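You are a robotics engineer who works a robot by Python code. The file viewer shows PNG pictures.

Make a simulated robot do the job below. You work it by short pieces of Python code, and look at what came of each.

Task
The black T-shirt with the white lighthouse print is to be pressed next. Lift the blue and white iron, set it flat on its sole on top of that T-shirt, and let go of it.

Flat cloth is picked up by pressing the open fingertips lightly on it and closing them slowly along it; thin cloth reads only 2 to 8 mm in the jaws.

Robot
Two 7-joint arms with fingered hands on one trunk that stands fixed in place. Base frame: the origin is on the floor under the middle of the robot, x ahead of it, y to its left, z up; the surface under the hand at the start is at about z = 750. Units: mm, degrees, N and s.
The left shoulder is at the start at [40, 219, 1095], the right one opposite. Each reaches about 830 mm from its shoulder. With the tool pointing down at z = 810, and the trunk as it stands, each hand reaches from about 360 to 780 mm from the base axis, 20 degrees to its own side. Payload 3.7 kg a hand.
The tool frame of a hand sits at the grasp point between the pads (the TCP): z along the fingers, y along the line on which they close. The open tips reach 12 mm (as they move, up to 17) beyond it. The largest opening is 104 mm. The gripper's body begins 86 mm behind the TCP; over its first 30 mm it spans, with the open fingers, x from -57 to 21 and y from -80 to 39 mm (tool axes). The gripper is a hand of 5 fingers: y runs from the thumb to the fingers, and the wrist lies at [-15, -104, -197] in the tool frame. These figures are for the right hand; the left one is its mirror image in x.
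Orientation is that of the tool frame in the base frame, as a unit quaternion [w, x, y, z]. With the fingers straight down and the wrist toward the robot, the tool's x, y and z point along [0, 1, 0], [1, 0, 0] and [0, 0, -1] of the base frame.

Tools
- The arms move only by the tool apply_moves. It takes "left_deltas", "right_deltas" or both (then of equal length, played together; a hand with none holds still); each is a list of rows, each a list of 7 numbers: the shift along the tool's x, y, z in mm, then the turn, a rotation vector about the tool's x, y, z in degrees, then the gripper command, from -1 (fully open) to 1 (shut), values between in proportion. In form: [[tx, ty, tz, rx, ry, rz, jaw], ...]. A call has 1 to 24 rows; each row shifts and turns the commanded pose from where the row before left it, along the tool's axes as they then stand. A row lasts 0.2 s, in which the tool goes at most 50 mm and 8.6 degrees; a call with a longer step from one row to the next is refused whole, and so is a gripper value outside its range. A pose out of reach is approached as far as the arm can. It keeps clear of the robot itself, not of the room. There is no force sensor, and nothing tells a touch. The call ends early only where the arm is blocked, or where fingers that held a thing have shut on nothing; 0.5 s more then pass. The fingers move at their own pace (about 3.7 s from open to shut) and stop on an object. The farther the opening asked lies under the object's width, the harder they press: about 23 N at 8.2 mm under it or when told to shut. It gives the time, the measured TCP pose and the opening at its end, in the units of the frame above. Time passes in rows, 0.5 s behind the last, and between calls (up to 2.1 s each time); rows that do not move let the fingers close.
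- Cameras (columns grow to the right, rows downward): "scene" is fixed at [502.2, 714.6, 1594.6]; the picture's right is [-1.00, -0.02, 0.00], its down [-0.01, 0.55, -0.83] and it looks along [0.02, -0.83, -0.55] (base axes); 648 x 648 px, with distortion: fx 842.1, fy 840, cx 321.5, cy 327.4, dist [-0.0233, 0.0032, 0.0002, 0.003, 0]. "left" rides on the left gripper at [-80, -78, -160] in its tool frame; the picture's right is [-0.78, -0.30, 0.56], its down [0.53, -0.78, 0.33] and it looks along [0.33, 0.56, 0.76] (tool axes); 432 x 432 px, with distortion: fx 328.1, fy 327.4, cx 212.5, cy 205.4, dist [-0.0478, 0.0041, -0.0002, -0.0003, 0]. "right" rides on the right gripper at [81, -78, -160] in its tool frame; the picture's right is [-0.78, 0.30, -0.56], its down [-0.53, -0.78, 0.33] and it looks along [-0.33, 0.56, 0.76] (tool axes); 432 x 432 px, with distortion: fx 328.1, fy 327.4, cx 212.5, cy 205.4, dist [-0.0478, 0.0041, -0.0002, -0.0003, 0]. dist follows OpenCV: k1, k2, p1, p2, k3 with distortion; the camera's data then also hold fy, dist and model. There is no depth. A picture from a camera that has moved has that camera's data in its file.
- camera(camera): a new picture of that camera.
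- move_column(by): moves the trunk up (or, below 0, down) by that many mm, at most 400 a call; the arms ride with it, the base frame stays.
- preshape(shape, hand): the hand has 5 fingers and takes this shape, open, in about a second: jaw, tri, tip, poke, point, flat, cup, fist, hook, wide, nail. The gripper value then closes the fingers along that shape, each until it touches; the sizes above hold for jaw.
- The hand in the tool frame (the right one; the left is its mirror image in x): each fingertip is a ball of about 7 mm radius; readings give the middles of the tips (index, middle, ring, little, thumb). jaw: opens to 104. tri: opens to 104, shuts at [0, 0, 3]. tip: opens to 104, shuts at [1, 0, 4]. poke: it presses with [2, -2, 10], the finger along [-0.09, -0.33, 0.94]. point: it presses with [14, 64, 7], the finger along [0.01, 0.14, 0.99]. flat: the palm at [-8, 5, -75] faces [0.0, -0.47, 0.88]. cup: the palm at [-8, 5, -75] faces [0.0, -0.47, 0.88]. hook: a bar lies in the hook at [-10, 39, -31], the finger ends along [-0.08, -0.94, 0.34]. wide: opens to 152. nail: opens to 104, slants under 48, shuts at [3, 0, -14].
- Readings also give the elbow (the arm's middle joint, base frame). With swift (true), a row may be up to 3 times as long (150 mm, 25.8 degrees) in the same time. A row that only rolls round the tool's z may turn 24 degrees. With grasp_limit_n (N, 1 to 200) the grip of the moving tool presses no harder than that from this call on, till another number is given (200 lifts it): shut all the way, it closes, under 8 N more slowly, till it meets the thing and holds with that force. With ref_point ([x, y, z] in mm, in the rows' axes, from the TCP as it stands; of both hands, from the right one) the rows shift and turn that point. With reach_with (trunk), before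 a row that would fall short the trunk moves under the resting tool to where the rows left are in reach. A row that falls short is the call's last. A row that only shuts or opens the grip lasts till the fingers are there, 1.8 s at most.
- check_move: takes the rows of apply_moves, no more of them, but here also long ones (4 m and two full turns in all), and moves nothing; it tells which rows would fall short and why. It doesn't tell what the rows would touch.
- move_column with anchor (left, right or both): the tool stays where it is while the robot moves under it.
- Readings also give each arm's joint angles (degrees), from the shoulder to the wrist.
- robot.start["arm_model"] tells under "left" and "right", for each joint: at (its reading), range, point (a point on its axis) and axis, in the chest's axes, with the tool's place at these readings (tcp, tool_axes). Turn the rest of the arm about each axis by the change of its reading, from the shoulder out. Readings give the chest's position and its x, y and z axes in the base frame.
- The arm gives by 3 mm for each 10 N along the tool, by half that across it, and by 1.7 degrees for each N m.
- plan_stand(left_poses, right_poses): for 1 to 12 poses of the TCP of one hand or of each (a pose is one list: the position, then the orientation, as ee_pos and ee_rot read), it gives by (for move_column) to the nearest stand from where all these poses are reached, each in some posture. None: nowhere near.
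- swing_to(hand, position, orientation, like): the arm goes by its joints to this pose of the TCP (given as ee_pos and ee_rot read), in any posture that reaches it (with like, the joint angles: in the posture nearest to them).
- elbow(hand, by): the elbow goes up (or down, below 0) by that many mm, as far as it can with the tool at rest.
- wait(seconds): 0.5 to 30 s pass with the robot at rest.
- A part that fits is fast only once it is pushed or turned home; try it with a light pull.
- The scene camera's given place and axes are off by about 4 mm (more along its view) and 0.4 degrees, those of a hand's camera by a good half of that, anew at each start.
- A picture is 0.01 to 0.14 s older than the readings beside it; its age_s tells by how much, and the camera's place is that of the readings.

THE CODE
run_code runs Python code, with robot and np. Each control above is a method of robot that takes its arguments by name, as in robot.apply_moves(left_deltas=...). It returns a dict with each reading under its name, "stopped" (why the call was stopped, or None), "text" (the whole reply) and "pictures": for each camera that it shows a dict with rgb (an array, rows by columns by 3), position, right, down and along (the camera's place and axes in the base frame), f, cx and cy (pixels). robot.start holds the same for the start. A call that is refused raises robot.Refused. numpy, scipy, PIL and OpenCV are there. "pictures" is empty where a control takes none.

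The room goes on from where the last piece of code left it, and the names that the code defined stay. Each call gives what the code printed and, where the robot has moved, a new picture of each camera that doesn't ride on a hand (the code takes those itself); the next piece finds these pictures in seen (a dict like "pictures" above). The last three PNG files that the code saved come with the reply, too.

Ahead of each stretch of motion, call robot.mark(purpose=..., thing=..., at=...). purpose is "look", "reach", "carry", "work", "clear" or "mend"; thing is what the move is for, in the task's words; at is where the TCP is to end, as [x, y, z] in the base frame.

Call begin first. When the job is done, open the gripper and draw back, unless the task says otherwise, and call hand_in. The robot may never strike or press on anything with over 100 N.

Request:
begin()

```text
The code runs in /workdir/runs/start0.
time_s: 0.0
left_ee_pos: [356.9, -52.0, 1055.1]
left_ee_rot: [0.0, 0.707, 0.707, 0.001]
left_opening: 103.7
left_shape: jaw
left_fingertips: [[-6.1, 59.0, 3.2], [10.7, 59.8, 4.8], [28.2, 60.3, 0.1], [43.3, 56.7, -18.5], [0.3, -58.8, 1.1]]
left_joint angles: [126.2, 10.0, -89.7, 114.1, -90.6, 90.4, -75.9]
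left_elbow: [293.9, 255.1, 1280.7]
right_ee_pos: [310.4, -422.9, 1055.6]
right_ee_rot: [-0.001, 0.707, 0.707, 0.0]
right_opening: 103.7
right_shape: jaw
right_fingertips: [[5.8, 58.3, 2.9], [-11.3, 59.3, 3.8], [-28.4, 59.1, -0.3], [-42.4, 57.1, -19.6], [0.0, -59.1, 1.9]]
right_joint angles: [65.0, 114.4, -37.6, 125.5, 103.8, -72.1, 19.8]
right_elbow: [-61.5, -513.4, 1160.8]
trunk travel left (down, up): [-332.0, 139.0]
chest position: [-0.3, -2.2, 1095.0]
chest axes: [[1.0, -0.0002, -0.0001], [0.0002, 1.0, 0.0021], [0.0001, -0.0021, 1.0]]
at 0 s; pictures: scene
```

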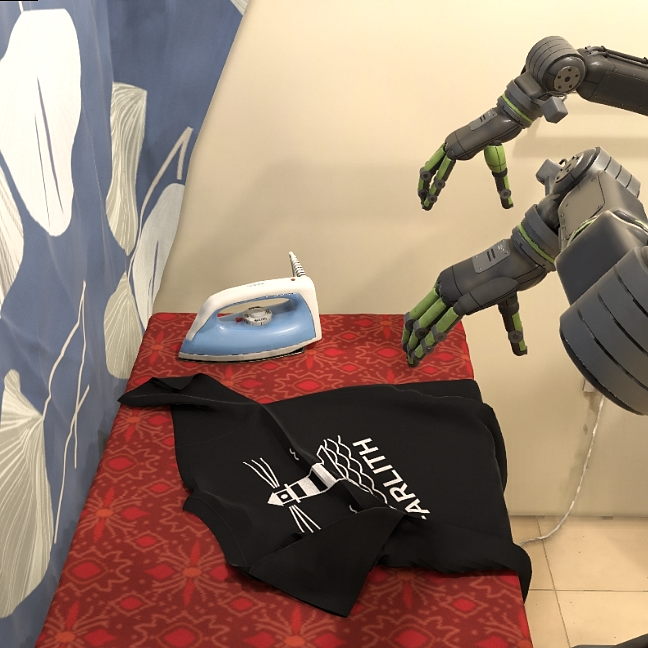

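```python
from PIL import Image
import cv2
print(robot.start.keys())
print(robot.start['arm_model'])
P0={}
for c in ['scene','left','right']:
    r=robot.camera(camera=c)
    p=r['pictures'][c]; P0[c]=p
    print(c,{k:v for k,v in p.items() if k!='rgb'})
Image.fromarray(P0['scene']['rgb'][220:400,150:350]).resize((1200,1080),Image.BICUBIC).save('s.png')
Image.fromarray(P0['left']['rgb']).resize((864,864),Image.BICUBIC).save('l.png')
Image.fromarray(P0['right']['rgb']).resize((864,864),Image.BICUBIC).save('r.png')
```

```text
dict_keys(['stopped', 'text', 'time_s', 'left_ee_pos', 'left_ee_rot', 'left_opening', 'left_shape', 'left_fingertips', 'left_joint angles', 'left_elbow', 'right_ee_pos', 'right_ee_rot', 'right_opening', 'right_shape', 'right_fingertips', 'right_joint angles', 'right_elbow', 'trunk travel left (down, up)', 'chest position', 'chest axes', 'pictures', 'arm_model'])
{'left': {'at': [126.2, 10.04, -89.67, 114.13, -90.64, 90.44, -75.87], 'range': [[-66.0, 170.0], [-23.0, 147.0], [-147.0, 147.0], [2.0, 144.0], [-164.0, 164.0], [-115.0, 115.0], [-172.0, 172.0]], 'point': [[39.9, 152.9, 0.3], [39.9, 221.4, 0.1], [115.5, 238.1, 55.5], [294.6, 257.4, 186.7], [291.5, 161.7, 185.3], [251.8, -31.5, 157.9], [284.9, -31.6, 114.0]], 'axis': [[0.0, -1.0, 0.0021], [-0.5907, 0.0017, 0.8069], [-0.7945, -0.1756, -0.5813], [0.5915, -0.0073, -0.8062], [0.1995, 0.9702, 0.1376], [0.7745, -0.2421, 0.5844], [-0.6018, 0.0025, 0.7987]], 'slides': [False, False, False, False, False, False, False], 'tcp': [356.3, -47.1, -39.3], 'tool_axes': [[-0.0001, 1.0, -0.0032], [1.0, 0.0001, 0.0], [0.0, -0.0032, -1.0]]}, 'right': {'at': [64.96, 114.4, -37.56, 125.45, 103.84, -72.05, 19.84], 'range': [[-66.0, 170.0], [-23.0, 147.0], [-147.0, 147.0], [2.0, 144.0], [-164.0, 164.0], [-115.0, 115.0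], [-172.0, 172.0]], 'point': [[39.9, -148.3, 0.9], [39.9, -216.9, 1.0], [4.2, -303.5, 17.9], [-62.1, -510.6, 66.8], [25.9, -498.0, 102.6], [205.1, -433.6, 160.7], [238.2, -433.7, 116.7]], 'axis': [[0.0, -1.0, 0.0021], [-0.4232, -0.0019, -0.9061], [-0.3743, -0.9103, 0.1767], [-0.3961, 0.3293, 0.8571], [0.9001, 0.3236, 0.2916], [0.2709, -0.94, 0.2073], [0.6019, -0.0026, -0.7985]], 'slides': [False, False, False, False, False, False, False], 'tcp': [309.6, -419.2, -36.6], 'tool_axes': [[0.0002, 1.0, -0.0032], [1.0, -0.0002, 0.0002], [0.0002, -0.0032, -1.0]]}}
scene {'position': array([ 502.2,  714.6, 1594.6]), 'right': array([-0.9998, -0.0218,  0.    ]), 'down': array([-0.012 ,  0.5521, -0.8337]), 'along': array([ 0.0181, -0.8335, -0.5522]), 'f': 842.1, 'cx': 321.5, 'cy': 327.4, 'fy': 840.0, 'dist': array([-0.0233,  0.0032,  0.0002,  0.003 ,  0.    ]), 'model': 'radial', 'age_s': 0.101}
left {'position': array([ 279.3, -132.4, 1214.4]), 'right': array([-0.2968, -0.7749, -0.5579]), 'down': array([-0.7765,  0.536 , -0.3314]), 'along': array([ 0.5559,  0.3347, -0.7609]), 'f': 328.1, 'cx': 212.5, 'cy': 205.4, 'fy': 327.4, 'dist': array([-0.0478,  0.0041, -0.0002, -0.0003,  0.    ]), 'model': 'radial', 'age_s': 0.106}
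right {'position': array([ 232.8, -344.1, 1214.9]), 'right': array([ 0.2959, -0.7766,  0.5562]), 'down': array([-0.7774, -0.5342, -0.3323]), 'along': array([ 0.5552, -0.334 , -0.7617]), 'f': 328.1, 'cx': 212.5, 'cy': 205.4, 'fy': 327.4, 'dist': array([-0.0478,  0.0041, -0.0002, -0.0003,  0.    ]), 'model': 'radial', 'age_s': 0.1}
at 0 s; pictures: s.png, l.png, r.png
```

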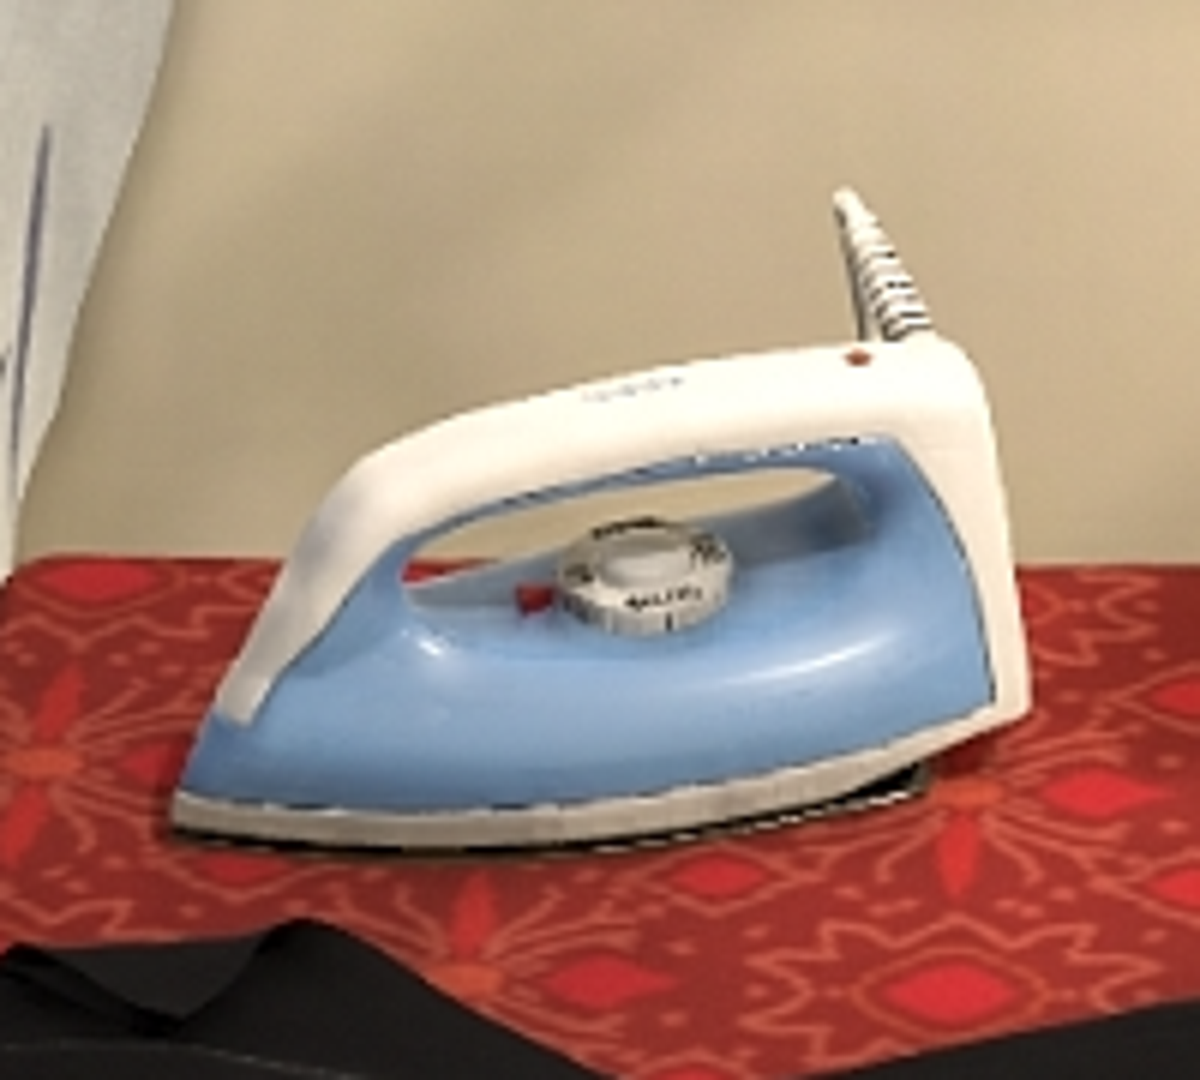

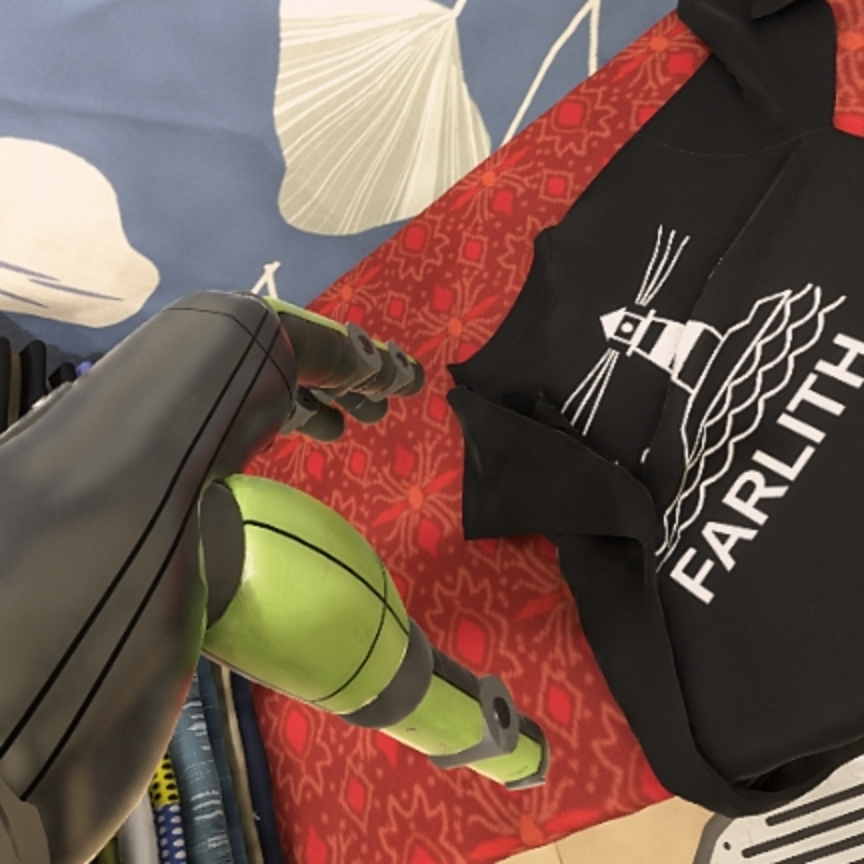

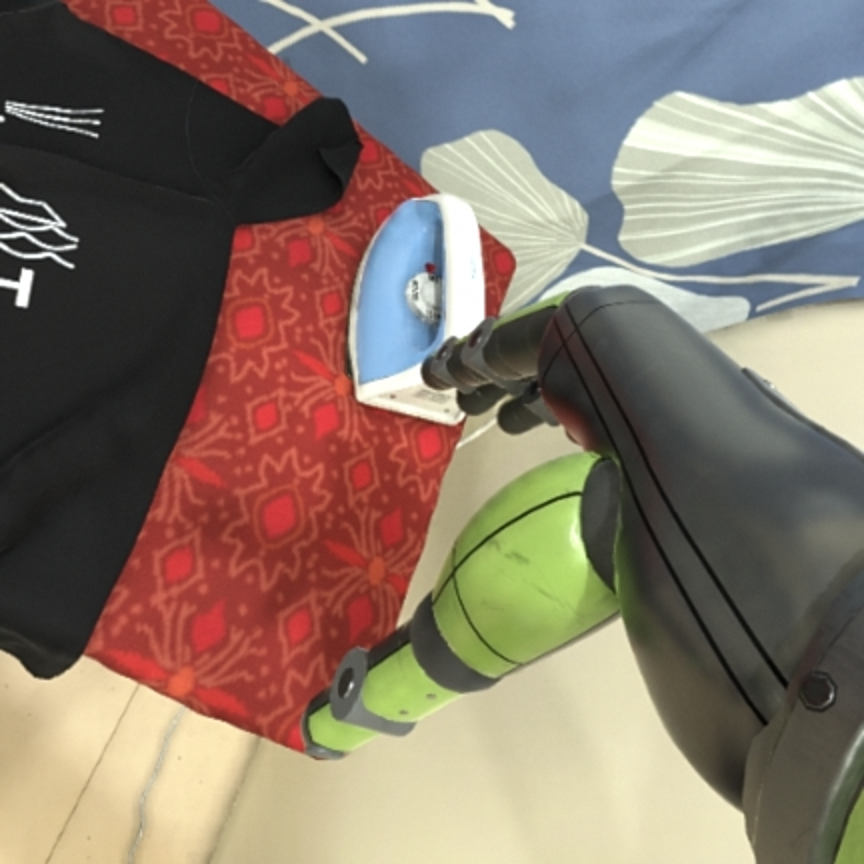

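```python
from scipy.spatial.transform import Rotation as Rot
def KD(p): return np.array([[p['f'],0,p['cx']],[0,p['fy'],p['cy']],[0,0,1.]]),np.array(p['dist'],float)
def Rc(p): return np.array([p['right'],p['down'],p['along']],float)
def ray(p,uv):
    K,D=KD(p); n=cv2.undistortPoints(np.array([[uv]],float),K,D)[0,0]
    d=Rc(p).T@np.array([n[0],n[1],1]); return np.array(p['position'],float),d/np.linalg.norm(d)
def onz(p,uv,z):
    o,d=ray(p,uv); return o+d*(z-o[2])/d[2]
def proj(p,X):
    X=np.atleast_2d(np.array(X,float)); K,D=KD(p)
    Y=(X-p['position'])@Rc(p).T
    return cv2.projectPoints(Y,np.zeros(3),np.zeros(3),K,D)[0][:,0]
def tri(*obs):
    A=np.zeros((3,3));b=np.zeros(3);rs=[]
    for p,uv in obs:
        o,d=ray(p,uv);M=np.eye(3)-np.outer(d,d);A+=M;b+=M@o;rs.append((o,M))
    X=np.linalg.solve(A,b);return X.round(1),[round(float(np.linalg.norm(M@(X-o))),1) for o,M in rs]
def ortho(p,z,x0=200,x1=900,y0=-750,y1=250,s=1):
    xs=np.arange(x1,x0,-1/s);ys=np.arange(y1,y0,-1/s)
    X,Y=np.meshgrid(xs,ys,indexing='ij')
    uv=proj(p,np.c_[X.ravel(),Y.ravel(),np.full(X.size,z)]).reshape(*X.shape,2).astype(np.float32)
    return cv2.remap(p['rgb'],uv[...,0],uv[...,1],cv2.INTER_CUBIC)
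def crop(p,x0,y0,x1,y1,s,fn):
    Image.fromarray(p['rgb'][y0:y1,x0:x1]).resize(((x1-x0)*s,(y1-y0)*s),Image.BICUBIC).save(fn)
Image.fromarray(ortho(P0['scene'],750)).save('a.png')
Image.fromarray(ortho(P0['right'],750)).save('b.png')
crop(P0['right'],150,80,290,240,7,'c.png')
```

```text
at 0 s; pictures: a.png, b.png, c.png
```

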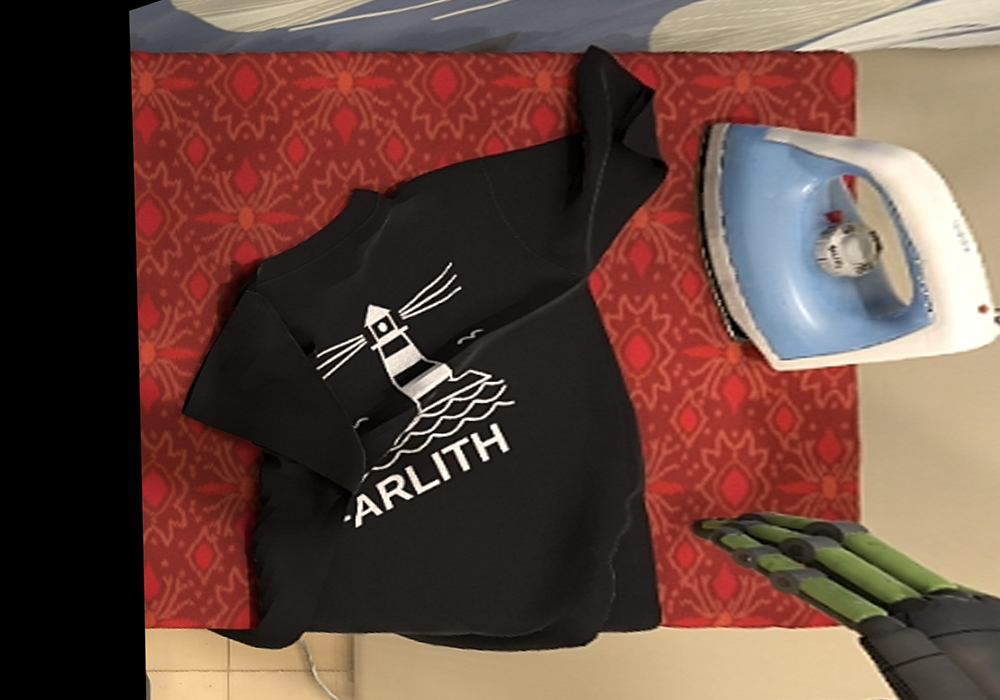

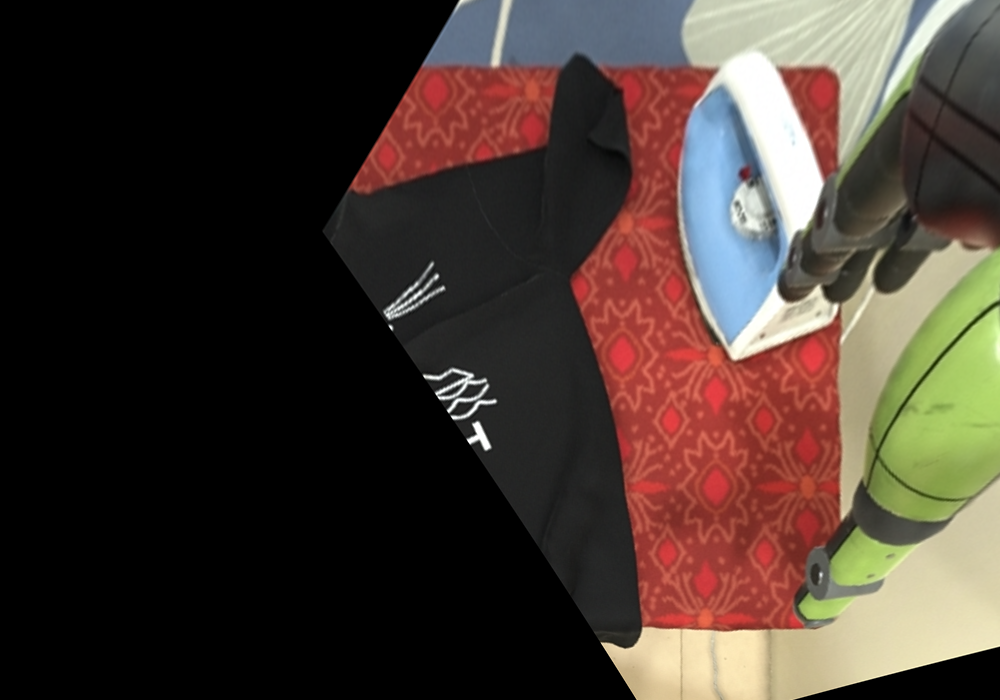

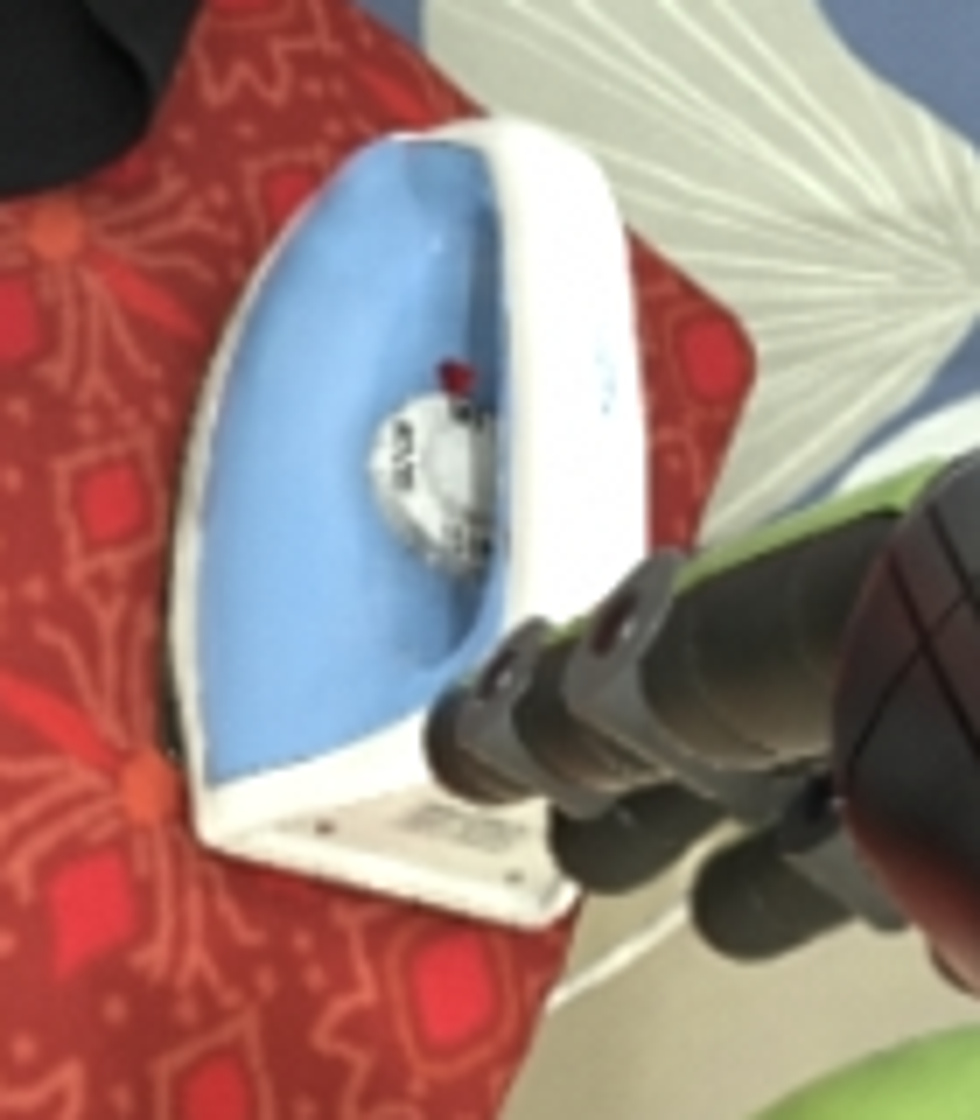

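```python
S,R_,L=P0['scene'],P0['right'],P0['left']
def o2uv(p,c,r,z=750): return proj(p,[900-r,250-c,z])[0]
for a,b in [((645,219),(625,225)),((735,353),(714,356)),((829,488),(808,486)),((544,81),(533,91)),((640,352),(622,356)),((735,487),(716,487)),((451,264),(433,263)),((508,452),(490,448))]:
    print(tri((S,o2uv(S,*a)),(R_,o2uv(R_,*b))))
s=lambda x,y:(150+(x+.5)/6-.5,220+(y+.5)/6-.5)
rr=lambda x,y:(150+(x+.5)/7-.5,80+(y+.5)/7-.5)
print('red',tri((S,s(535,598)),(R_,rr(456,377))))
print('logo',tri((S,s(635,388)),(R_,rr(605,372))))
print('dialtext',tri((S,s(665,598)),(R_,rr(402,455))))
print('blue corner',tri((S,s(995,700)),(R_,rr(212,786))))
print('heel corner',tri((S,s(1028,712)),(R_,rr(205,843))))
print('nose white corner',tri((S,s(248,725)),(R_,rr(390,138))))
Image.fromarray(ortho(P0['left'],750)).save('a.png')
def toolR(q): return Rot.from_quat([q[1],q[2],q[3],q[0]]).as_matrix()
im=cv2.resize(S['rgb'][120:400,380:560],None,fx=4,fy=4,interpolation=cv2.INTER_CUBIC)
for h in ['left','right']:
    T=np.array(robot.start[h+'_fingertips'])@toolR(robot.start[h+'_ee_rot']).T+robot.start[h+'_ee_pos']
    for u in proj(S,T): cv2.circle(im,(int((u[0]-380+.5)*4),int((u[1]-120+.5)*4)),3,(255,0,255),-1)
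Image.fromarray(im).save('b.png')
```

```text
(array([ 674.6, -376.9,  758.3]), [5.8, 5.8])
(array([ 542.6, -463.9,  760.6]), [5.0, 5.0])
(array([ 411.2, -552.9,  764.9]), [3.0, 3.0])
(array([ 813.6, -284.8,  752.4]), [5.1, 5.1])
(array([ 543.6, -373.4,  758.7]), [4.8, 4.8])
(array([ 411.5, -464.3,  762.4]), [3.3, 3.3])
(array([ 631.8, -187.1,  760.2]), [3.0, 3.0])
(array([ 447.6, -243. ,  762.2]), [1.3, 1.3])
red (array([ 665.6, -476.9,  814.7]), [5.2, 5.2])
logo (array([ 635.5, -491. ,  874.5]), [6.3, 6.3])
dialtext (array([ 627.8, -471.2,  818.8]), [5.4, 5.4])
blue corner (array([ 535.3, -471.7,  786.6]), [4.5, 4.5])
heel corner (array([ 526.1, -478.3,  778.3]), [4.3, 4.3])
nose white corner (array([ 742.6, -436.4,  797.7]), [5.1, 5.1])
at 0 s; pictures: a.png, b.png
```

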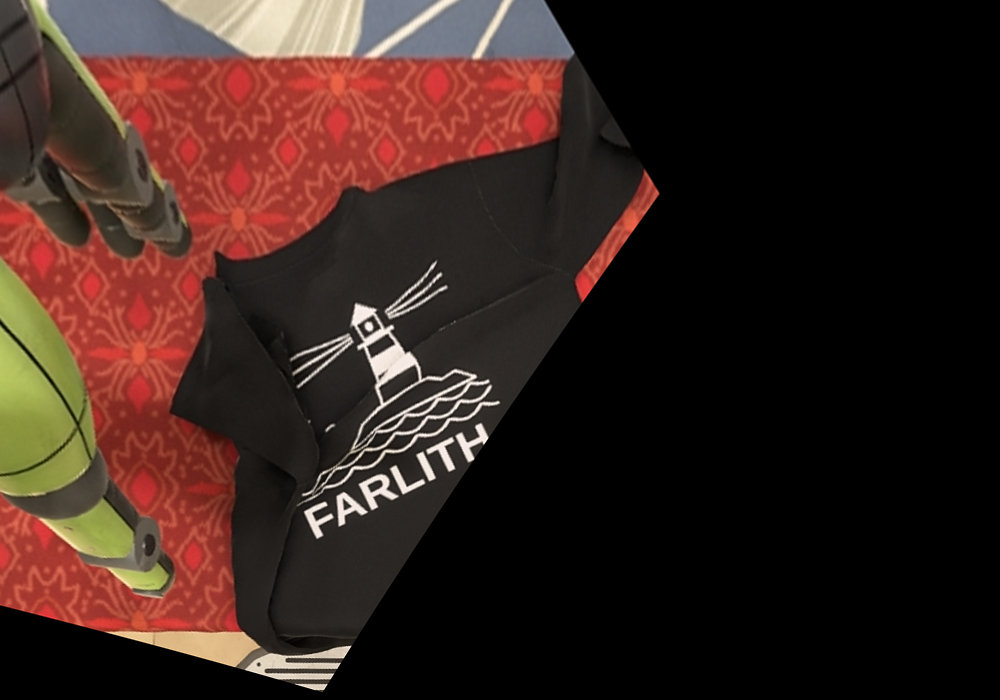

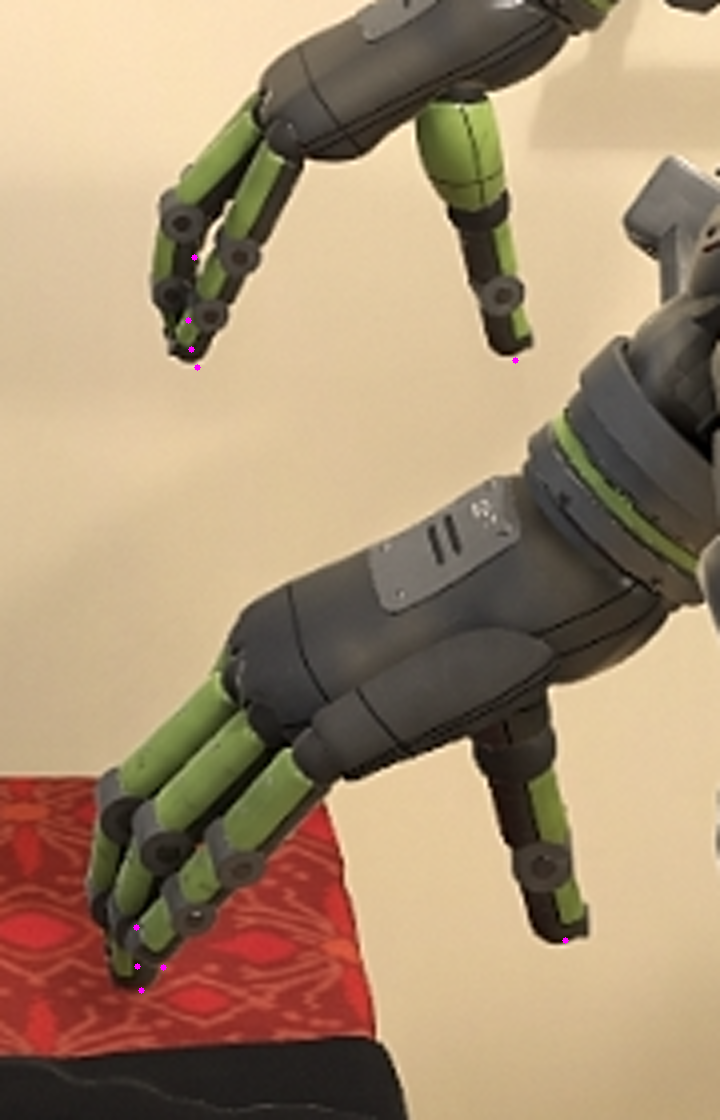

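```python
from scipy.optimize import least_squares
def matches(pa,pb,z=750,step=30,w=22,sr=30,thr=0.8):
    A=ortho(pa,z);B=ortho(pb,z)
    def red(I): 
        I=I.astype(float);return (I[...,0]>1.5*I[...,1])&(I[...,0]>1.5*I[...,2])&(I[...,0]>60)
    ra,rb=red(A),red(B)
    ga=cv2.GaussianBlur(A,(0,0),1.2).astype(np.float32);gb=cv2.GaussianBlur(B,(0,0),1.2).astype(np.float32)
    out=[]
    for r in range(w+sr,700-w-sr,step):
        for c in range(w+sr,1000-w-sr,step):
            if ra[r-w:r+w+1,c-w:c+w+1].mean()<0.97: continue
            m=cv2.matchTemplate(gb[r-w-sr:r+w+sr+1,c-w-sr:c+w+sr+1],ga[r-w:r+w+1,c-w:c+w+1],cv2.TM_CCOEFF_NORMED)
            _,v,_,(j,i)=cv2.minMaxLoc(m)
            if v<thr or min(i,j)==0 or max(i,j)==2*sr: continue
            r2,c2=r+i-sr,c+j-sr
            if rb[r2-w:r2+w+1,c2-w:c2+w+1].mean()<0.95: continue
            di=(m[i-1,j]-m[i+1,j])/2/(m[i-1,j]+m[i+1,j]-2*v);dj=(m[i,j-1]-m[i,j+1])/2/(m[i,j-1]+m[i,j+1]-2*v)
            out.append((o2uv(pa,c,r,z),o2uv(pb,c2+dj,r2+di,z)))
    return out
mSR=matches(S,R_,step=20,thr=.7);mSL=matches(S,L,step=20,thr=.7)
print(len(mSR),len(mSL))
def corr(p,x):
    q=dict(p);R0=Rc(p);R1=Rot.from_rotvec(np.radians(x[3:6])).as_matrix()@R0
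    q['position']=np.array(p['position'])+R0.T@x[:3];q['right'],q['down'],q['along']=R1;return q
def tips(rd,h): return np.array(rd[h+'_fingertips'])@toolR(rd[h+'_ee_rot']).T+rd[h+'_ee_pos']
f4=lambda x,y:(380+(x+.5)/4-.5,120+(y+.5)/4-.5)
TR,TL=tips(robot.start,'right'),tips(robot.start,'left')
known=[(TR[4],f4(508,337)),(TR[0],f4(190,344)),(TL[4],f4(556,917))]
def res(x):
    s_,r_,l_=corr(S,x[:6]),corr(R_,x[6:12]),corr(L,x[12:18]);z=x[18];e=[]
    for a,b in mSR: e+=list((onz(s_,a,z)-onz(r_,b,z))[:2]/1.0)
    for a,b in mSL: e+=list((onz(s_,a,z)-onz(l_,b,z))[:2]/1.0)
    for X,u in known: e+=list((proj(s_,X)[0]-u)/1.2)
    e+=list(x[:6]/[3,3,5,.3,.3,.3])+list(x[6:12]/[2,2,2.5,.2,.2,.2])+list(x[12:18]/[2,2,2.5,.2,.2,.2])+[(z-750)/8]
    return np.array(e)
x0=np.zeros(19);x0[18]=750
sol=least_squares(res,x0,loss='soft_l1');cal=sol.x;print(cal.round(2),np.abs(sol.fun).mean())
Sc,Rcn,Lc=corr(S,cal[:6]),corr(R_,cal[6:12]),corr(L,cal[12:18])
for n,a,b in [('red',(535,598),(456,377)),('logo',(635,388),(605,372)),('dialtext',(665,598),(402,455)),('bluec',(995,700),(212,786)),('heel',(1028,712),(205,843)),('nosew',(248,725),(390,138))]:
    print(n,tri((Sc,s(*a)),(Rcn,rr(*b))))
zt=cal[18]
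print('nose sole',onz(Sc,s(172,838),zt),'rear sole',onz(Sc,s(925,797),zt))
for a in [(300,850),(450,857),(600,850),(750,830)]: print(onz(Sc,s(*a),zt))
print('heel other',onz(Rcn,rr(550,922),770),onz(Rcn,rr(205,843),770))
```

```text
104 106
[ 1.1100e+00  1.4500e+00  1.9800e+00  2.6000e-01 -7.0000e-02 -2.3000e-01
  1.1200e+00  8.0000e-01 -8.8000e+00 -7.0000e-02 -1.5000e-01 -9.0000e-02
 -2.7000e-01 -1.0000e-02  2.4200e+00  8.0000e-02  1.3000e-01  1.0000e-01
  7.5284e+02] 0.16618806949756582
red (array([ 665.7, -476.2,  811.8]), [0.5, 0.5])
logo (array([ 635.4, -490.5,  871.9]), [0.3, 0.3])
dialtext (array([ 628.1, -470.7,  815.4]), [0.1, 0.1])
bluec (array([ 535.7, -472.3,  780.5]), [0.2, 0.2])
heel (array([ 526.6, -479.2,  771.8]), [0.3, 0.3])
nosew (array([ 742.6, -434.9,  796.1]), [0.7, 0.7])
nose sole [ 768.46539139 -439.5795025   752.84313232] rear sole [ 555.57619771 -462.9186622   752.84313232]
[ 731.25893138 -434.38260976  752.84313232]
[ 688.41292437 -431.70336616  752.84313232]
[ 646.38461798 -435.71535792  752.84313232]
[ 604.64501279 -446.01250614  752.84313232]
heel other [ 568.08595229 -575.9791296   770.        ] [ 528.15678226 -479.95268474  770.        ]
at 0 s; pictures: none, as the robot has not moved
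```

```python
def Rdown(h):
    a=np.radians(h);y=np.array([np.cos(a),np.sin(a),0]);z=np.array([0,0,-1.]);return np.c_[np.cross(y,z),y,z]
def rows_for(p0,R0,poses):
    rows=[];p=np.array(p0,float);R=R0
    for q,Q,j in poses:
        rows.append([*map(float,R.T@(np.array(q)-p)),*map(float,np.degrees(Rot.from_matrix(R.T@Q).as_rotvec())),float(j)]);p=np.array(q,float);R=Q
    return rows
st=robot.start
p0,R0=np.array(st['right_ee_pos']),toolR(st['right_ee_rot'])
for h,h2 in [(-68,-68),(-68,-80),(-68,-45),(112,100)]:
    r=robot.check_move(right_deltas=rows_for(p0,R0,[([645,-488,960],Rdown(h),-1),([645,-488,850],Rdown(h),-1),([645,-488,930],Rdown(h),-1),([420,-255,930],Rdown(h2),-1),([420,-255,855],Rdown(h2),-1),([420,-255,980],Rdown(h2),-1)]))
    print(h,h2,r['text'])
im=cv2.resize(R_['rgb'],None,fx=2,fy=2,interpolation=cv2.INTER_CUBIC)
for cam,col in [(R_,(255,0,255)),(Rcn,(0,255,255))]:
    for u in proj(cam,TR): cv2.circle(im,(int((u[0]+.5)*2),int((u[1]+.5)*2)),3,col,-1)
Image.fromarray(im).save('b.png')
g=lambda I:(255*(np.clip(I/110.,0,1))**0.8).astype(np.uint8)
Image.fromarray(np.hstack([g(ortho(c,756,230,860,-450,100)) for c in (Sc,Lc,Rcn)])).save('a.png')
Image.fromarray(g(S['rgb'][350:648,100:648])).resize((548*3,298*3),Image.BICUBIC).save('c.png')
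```

```text
-68 -68 every row is in reach
right fingertips at the last pose, as now bent (base frame): [[447.0, -306.0, 978.0], [431.0, -314.0, 977.0], [416.0, -320.0, 981.0], [401.0, -324.0, 1000.0], [397.0, -200.0, 978.0]]
-68 -80 every row is in reach
right fingertips at the last pose, as now bent (base frame): [[435.0, -311.0, 978.0], [419.0, -315.0, 977.0], [402.0, -318.0, 981.0], [387.0, -318.0, 1000.0], [409.0, -197.0, 978.0]]
-68 -45 every row is in reach
right fingertips at the last pose, as now bent (base frame): [[465.0, -291.0, 978.0], [453.0, -304.0, 977.0], [441.0, -316.0, 981.0], [429.0, -325.0, 1000.0], [378.0, -213.0, 978.0]]
112 100 right hand would fall short: row 1, 2, 3, 4 (row 1: joint 4 at its end (1 is at the shoulder); short by 112.0 mm and 35.0 degrees; another posture of the arm reaches the last pose; with reach_with the robot looks for a place from which the rows are in reach)
right fingertips at the last pose, as now bent (base frame): [[404.0, -199.0, 977.0], [420.0, -195.0, 976.0], [437.0, -192.0, 980.0], [452.0, -191.0, 999.0], [430.0, -313.0, 979.0]]
at 0 s; pictures: scene, b.png, a.png, c.png
```

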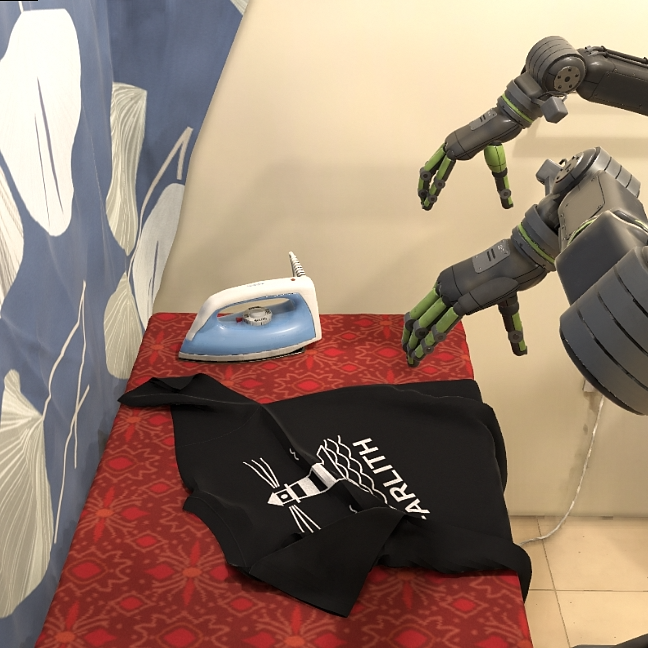

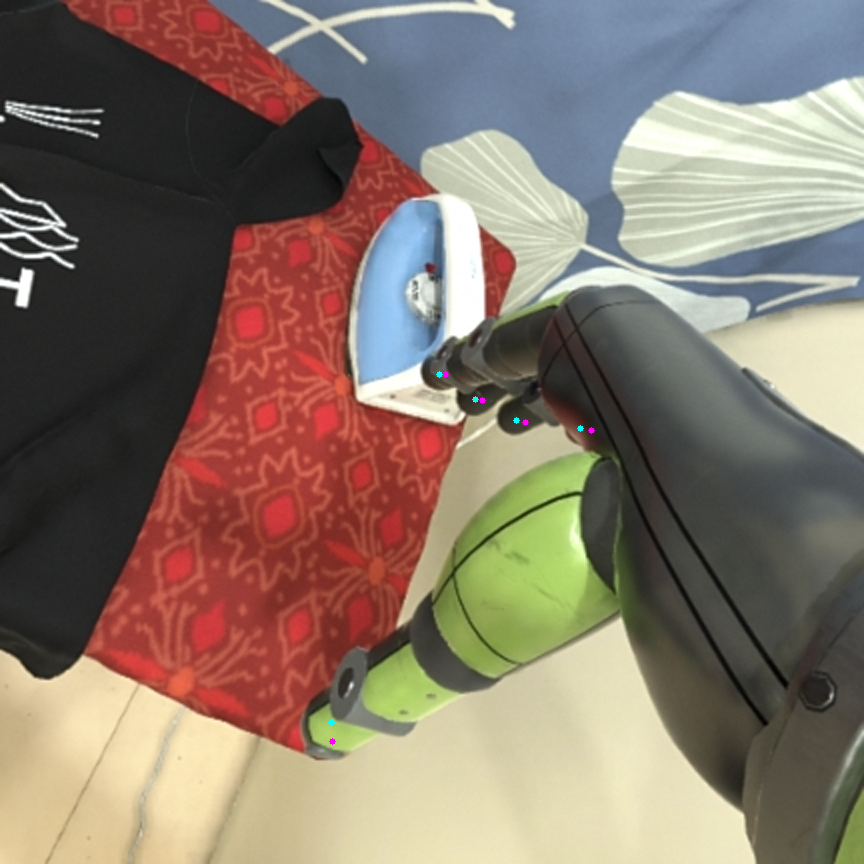

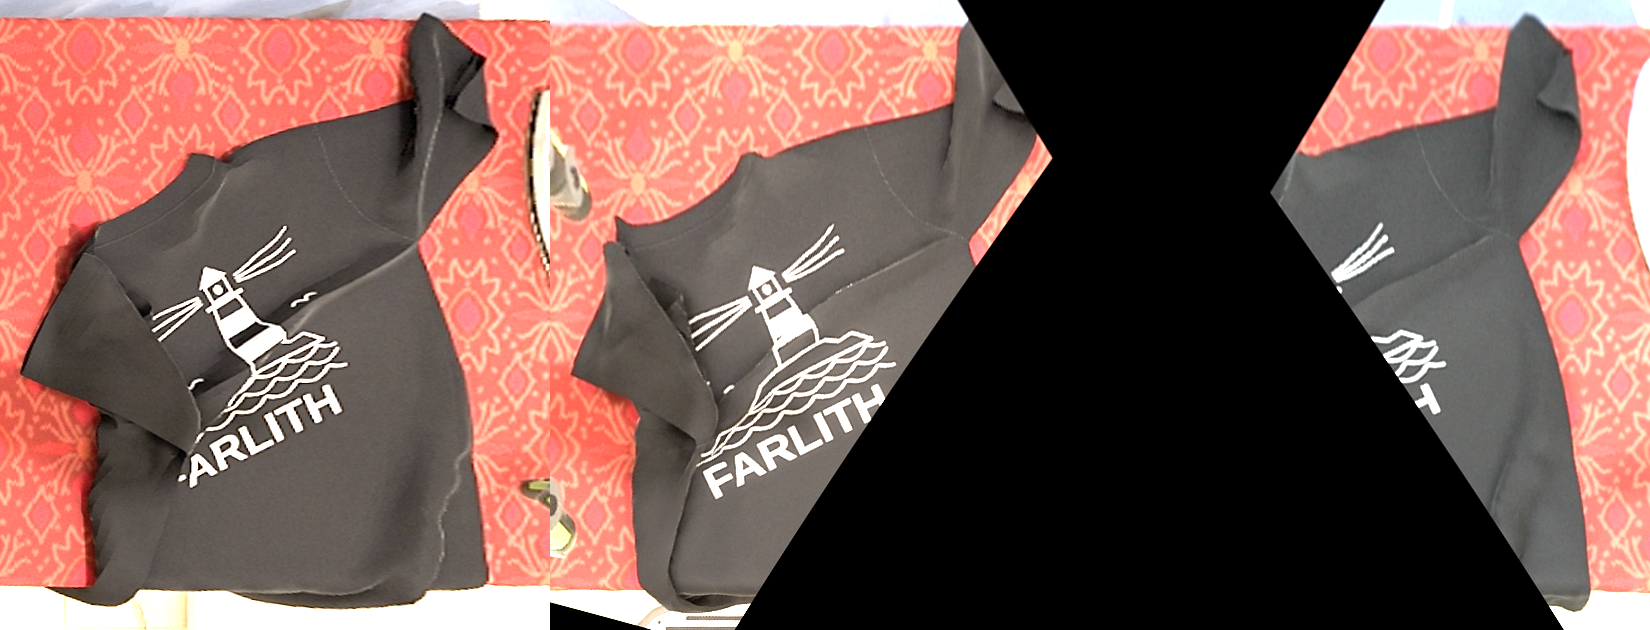

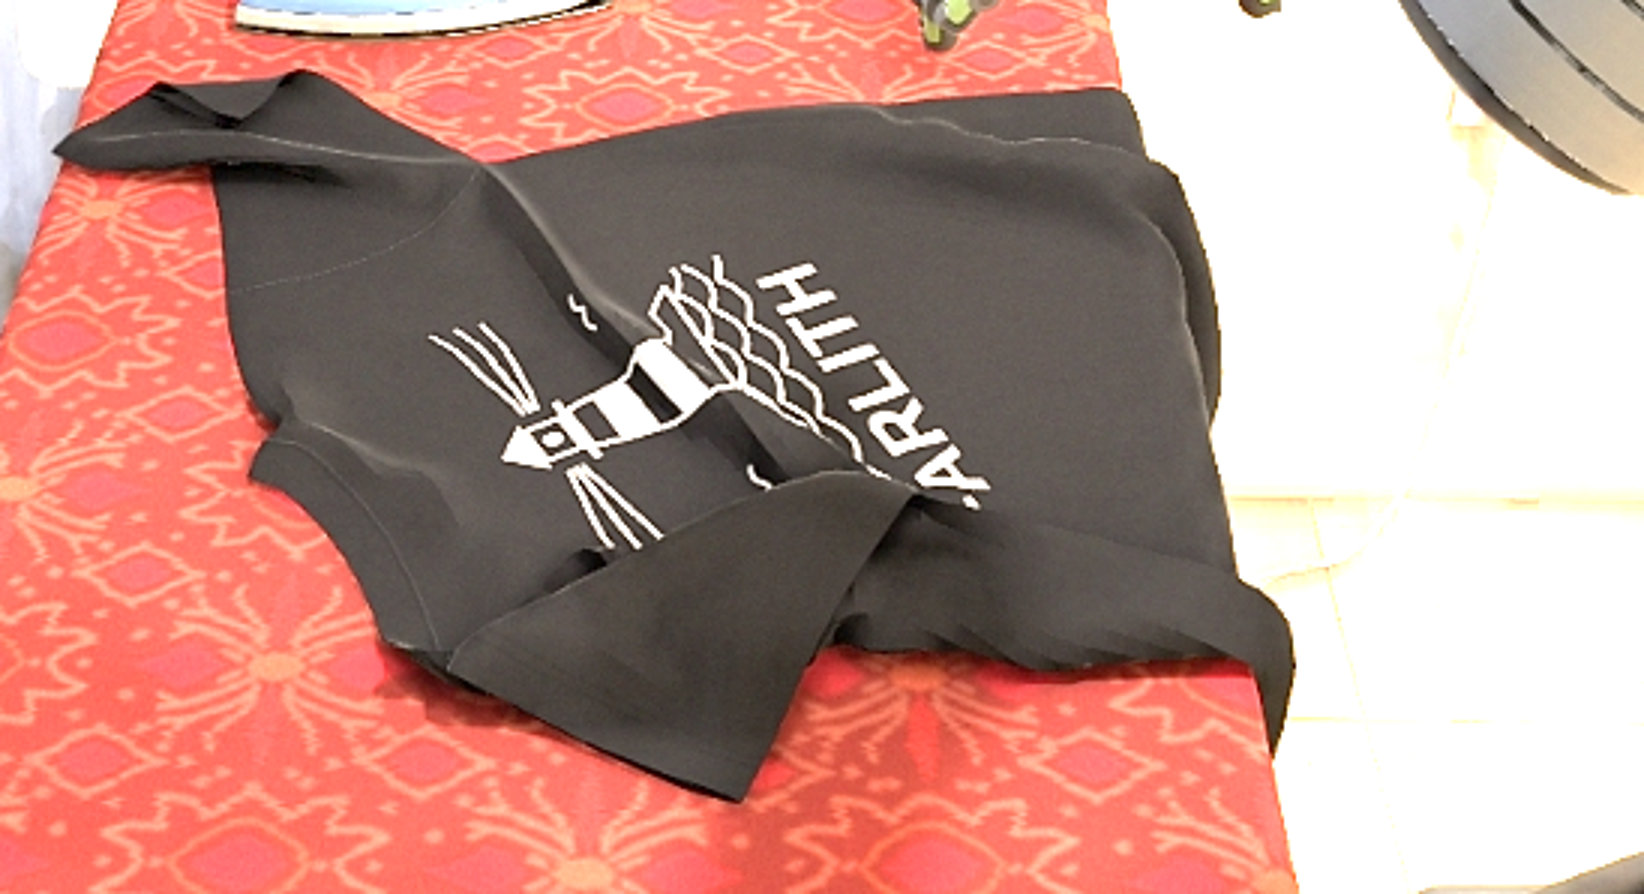

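```python
def avg(c,n=6):
    ps=[robot.camera(camera=c)['pictures'][c] for _ in range(n)]
    p=dict(ps[-1]);p['rgb']=np.mean([q['rgb'] for q in ps],0).astype(np.float32);return p
Sa,Ra,La=corr(avg('scene'),cal[:6]),corr(avg('right'),cal[6:12]),corr(avg('left'),cal[12:18])
g2=lambda I:(255*np.clip((I.mean(2)-10)/35.,0,1)).astype(np.uint8)
Image.fromarray(np.hstack([g2(ortho(c,756,240,680,-400,-60,s=1.6)) for c in (Sa,La,Ra)])).save('a.png')
# plane sweep over the print
zs=np.arange(748,790,1.0);cs=[]
for z in zs:
    A=ortho(Sa,z,340,660,-270,-80).mean(2);B=ortho(La,z,340,660,-270,-80).mean(2)
    A=cv2.GaussianBlur(A,(0,0),1.2);B=cv2.GaussianBlur(B,(0,0),1.2)
    f=lambda I:cv2.blur(I,(21,21))
    va,vb=f(A*A)-f(A)**2,f(B*B)-f(B)**2
    cs.append((f(A*B)-f(A)*f(B))/np.sqrt((va+20)*(vb+20)))
cs=np.array(cs);Z=zs[cs.argmax(0)];C=cs.max(0)
print('    ',*[f'{-80-c:4d}' for c in range(10,190,15)])
for r in range(10,320,15): print(660-r,'',*[f'{Z[r,c]:4.0f}' if C[r,c]>.85 else '   .' for c in range(10,190,15)])
```

```text
-90 -105 -120 -135 -150 -165 -180 -195 -210 -225 -240 -255
650     .    .    .    .    .    .    .    .    .    .    .    .
635     .    .    .    .    .    .  759    .    .    .    .    .
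620     .    .    .    .    .  758  759  758    .    .    .    .
605     .    .    .  757  757    .  759  758    .    .    .    .
590     .  757  757  757  757  758  759    .    .    .    .    .
575   757  757  757  757  757    .    .    .    .    .    .    .
560   757  757  757  757  757    .    .    .    .    .    .    .
545   757  757  757  757    .    .    .    .    .    .    .    .
530   756    .  757  788  748  777    .  757  757  757    .    .
515     .    .    .    .  778    .    .  757  757  757  757    .
500     .    .    .    .    .    .  757  757  757  757  757    .
485     .    .  779    .    .  757  757  757  757  757  757    .
470     .    .    .    .  757  757  757  757  757  757  756    .
455     .    .    .    .  757  757  757  757  757    .    .    .
440     .    .    .  757  757  757  757  757  757  755    .    .
425     .    .  757  757  757  757  757  757    .    .    .    .
410     .  759  758  757  757  757  757    .    .    .    .    .
395   761  759  758  757  756    .    .    .    .    .    .    .
380   759  758  757    .    .    .    .    .    .    .    .    .
365   758    .    .    .    .    .    .    .    .    .    .    .
350     .    .    .    .    .    .    .    .    .    .    .    .
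at 0 s; pictures: a.png
```

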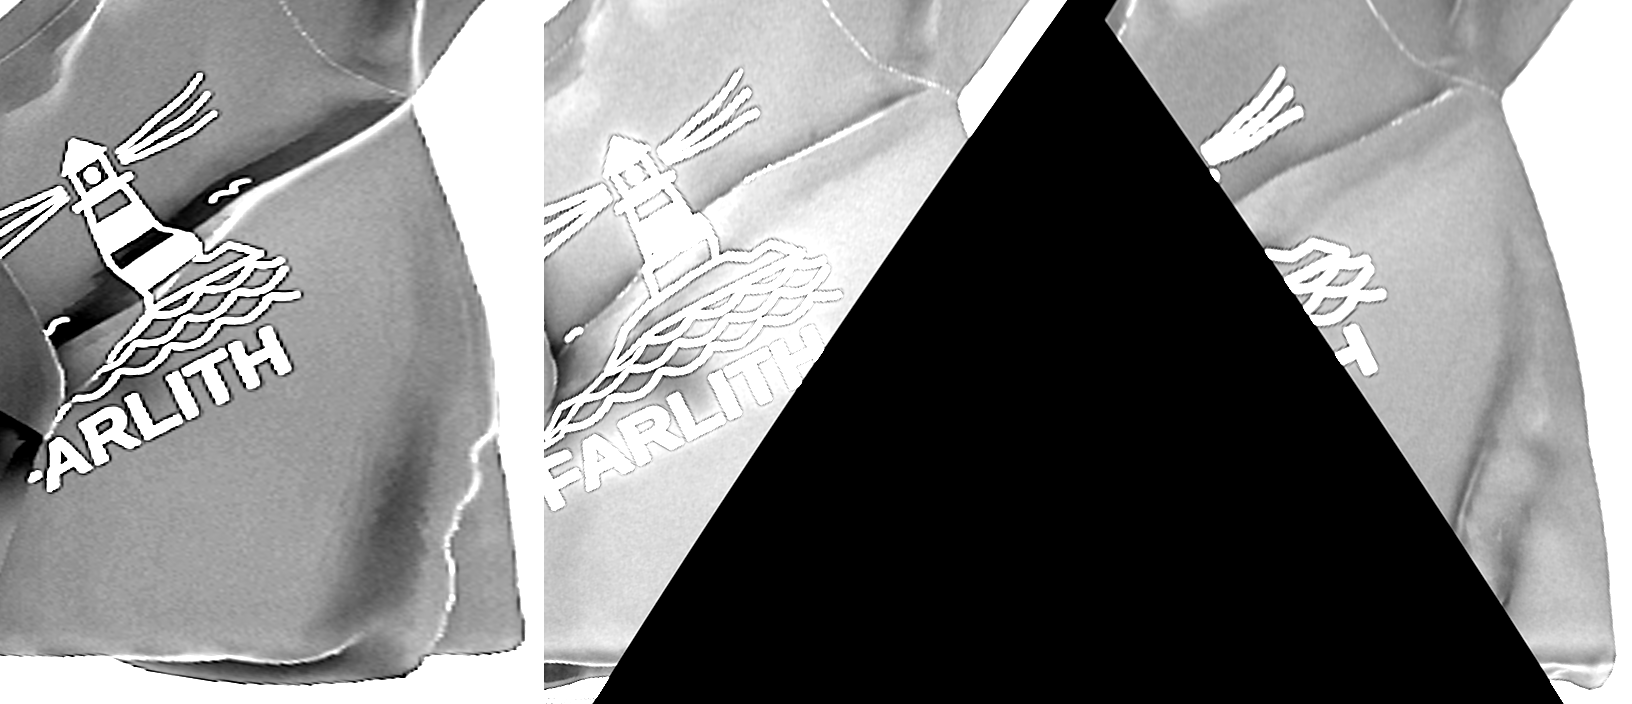

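```python
pl,Rl=np.array(st['left_ee_pos']),toolR(st['left_ee_rot'])
for h2 in [-100,-108,-115]:
    h=-68
    rp=[([645,-488,960],Rdown(h),-1),([645,-488,850],Rdown(h),-1),([645,-488,930],Rdown(h),-1),([422,-214,930],Rdown(h2),-1),([422,-214,855],Rdown(h2),-1),([422,-214,990],Rdown(h2),-1)]
    lp=[([305,110,1055],Rl,-1)]*6
    r=robot.check_move(right_deltas=rows_for(p0,R0,rp),left_deltas=rows_for(pl,Rl,lp));print(h2,r['text'])
for uv in [(110,335),(135,420),(40,185)]: print([onz(Lc,uv,z).round() for z in (753,850,950)])
# side view of iron on its mid-plane
a=np.radians(22);ax=np.array([np.cos(a),np.sin(a),0]);lat=np.array([-np.sin(a),np.cos(a),0]);O=np.array([635.4,-491,0])
def side(p,O,ax,off=0,s=4):
    lat=np.cross([0,0,1],ax)
    U,Zz=np.meshgrid(np.arange(160,-130,-1/s),np.arange(940,720,-1/s))
    X=O+U[...,None]*ax+off*lat+Zz[...,None]*np.array([0,0,1.])
    uv=proj(p,X.reshape(-1,3)).reshape(*U.shape,2).astype(np.float32)
    im=np.clip(cv2.remap(p['rgb'],uv[...,0],uv[...,1],cv2.INTER_CUBIC),0,255).astype(np.uint8)
    for u in range(-120,160,20): cv2.line(im,((160-u)*s,0),((160-u)*s,2000),(0,160,0),1);cv2.putText(im,str(u),((160-u)*s+2,14),0,.5,(0,0,0),1)
    for z in range(740,940,20): cv2.line(im,(0,(940-z)*s),(2000,(940-z)*s),(0,160,0),1);cv2.putText(im,str(z),(2,(940-z)*s-2),0,.5,(0,0,0),1)
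    return im
Image.fromarray(side(Sa,O,ax)).save('a.png')
```

```text
-100 every row is in reach
left fingertips at the last pose, as now bent (base frame): [[362.0, 106.0, 1051.0], [363.0, 123.0, 1050.0], [364.0, 140.0, 1054.0], [361.0, 155.0, 1073.0], [245.0, 112.0, 1052.0]]
right fingertips at the last pose, as now bent (base frame): [[417.0, -272.0, 988.0], [400.0, -270.0, 987.0], [384.0, -267.0, 991.0], [369.0, -262.0, 1009.0], [432.0, -156.0, 988.0]]
-108 every row is in reach
left fingertips at the last pose, as now bent (base frame): [[362.0, 106.0, 1051.0], [363.0, 123.0, 1050.0], [364.0, 140.0, 1054.0], [361.0, 155.0, 1073.0], [245.0, 112.0, 1052.0]]
right fingertips at the last pose, as now bent (base frame): [[409.0, -271.0, 988.0], [393.0, -266.0, 987.0], [377.0, -261.0, 990.0], [363.0, -255.0, 1009.0], [440.0, -158.0, 988.0]]
-115 every row is in reach
left fingertips at the last pose, as now bent (base frame): [[362.0, 106.0, 1051.0], [363.0, 123.0, 1050.0], [364.0, 140.0, 1054.0], [361.0, 155.0, 1073.0], [245.0, 112.0, 1052.0]]
right fingertips at the last pose, as now bent (base frame): [[402.0, -269.0, 988.0], [387.0, -262.0, 987.0], [371.0, -255.0, 990.0], [358.0, -247.0, 1009.0], [446.0, -160.0, 988.0]]
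[array([497., 380., 753.]), array([451., 272., 850.]), array([404., 161., 950.])]
[array([337., 348., 753.]), array([325., 247., 850.]), array([313., 142., 950.])]
[array([1073.,  614.,  753.]), array([906., 457., 850.]), array([734., 295., 950.])]
at 0 s; pictures: scene, a.png
```

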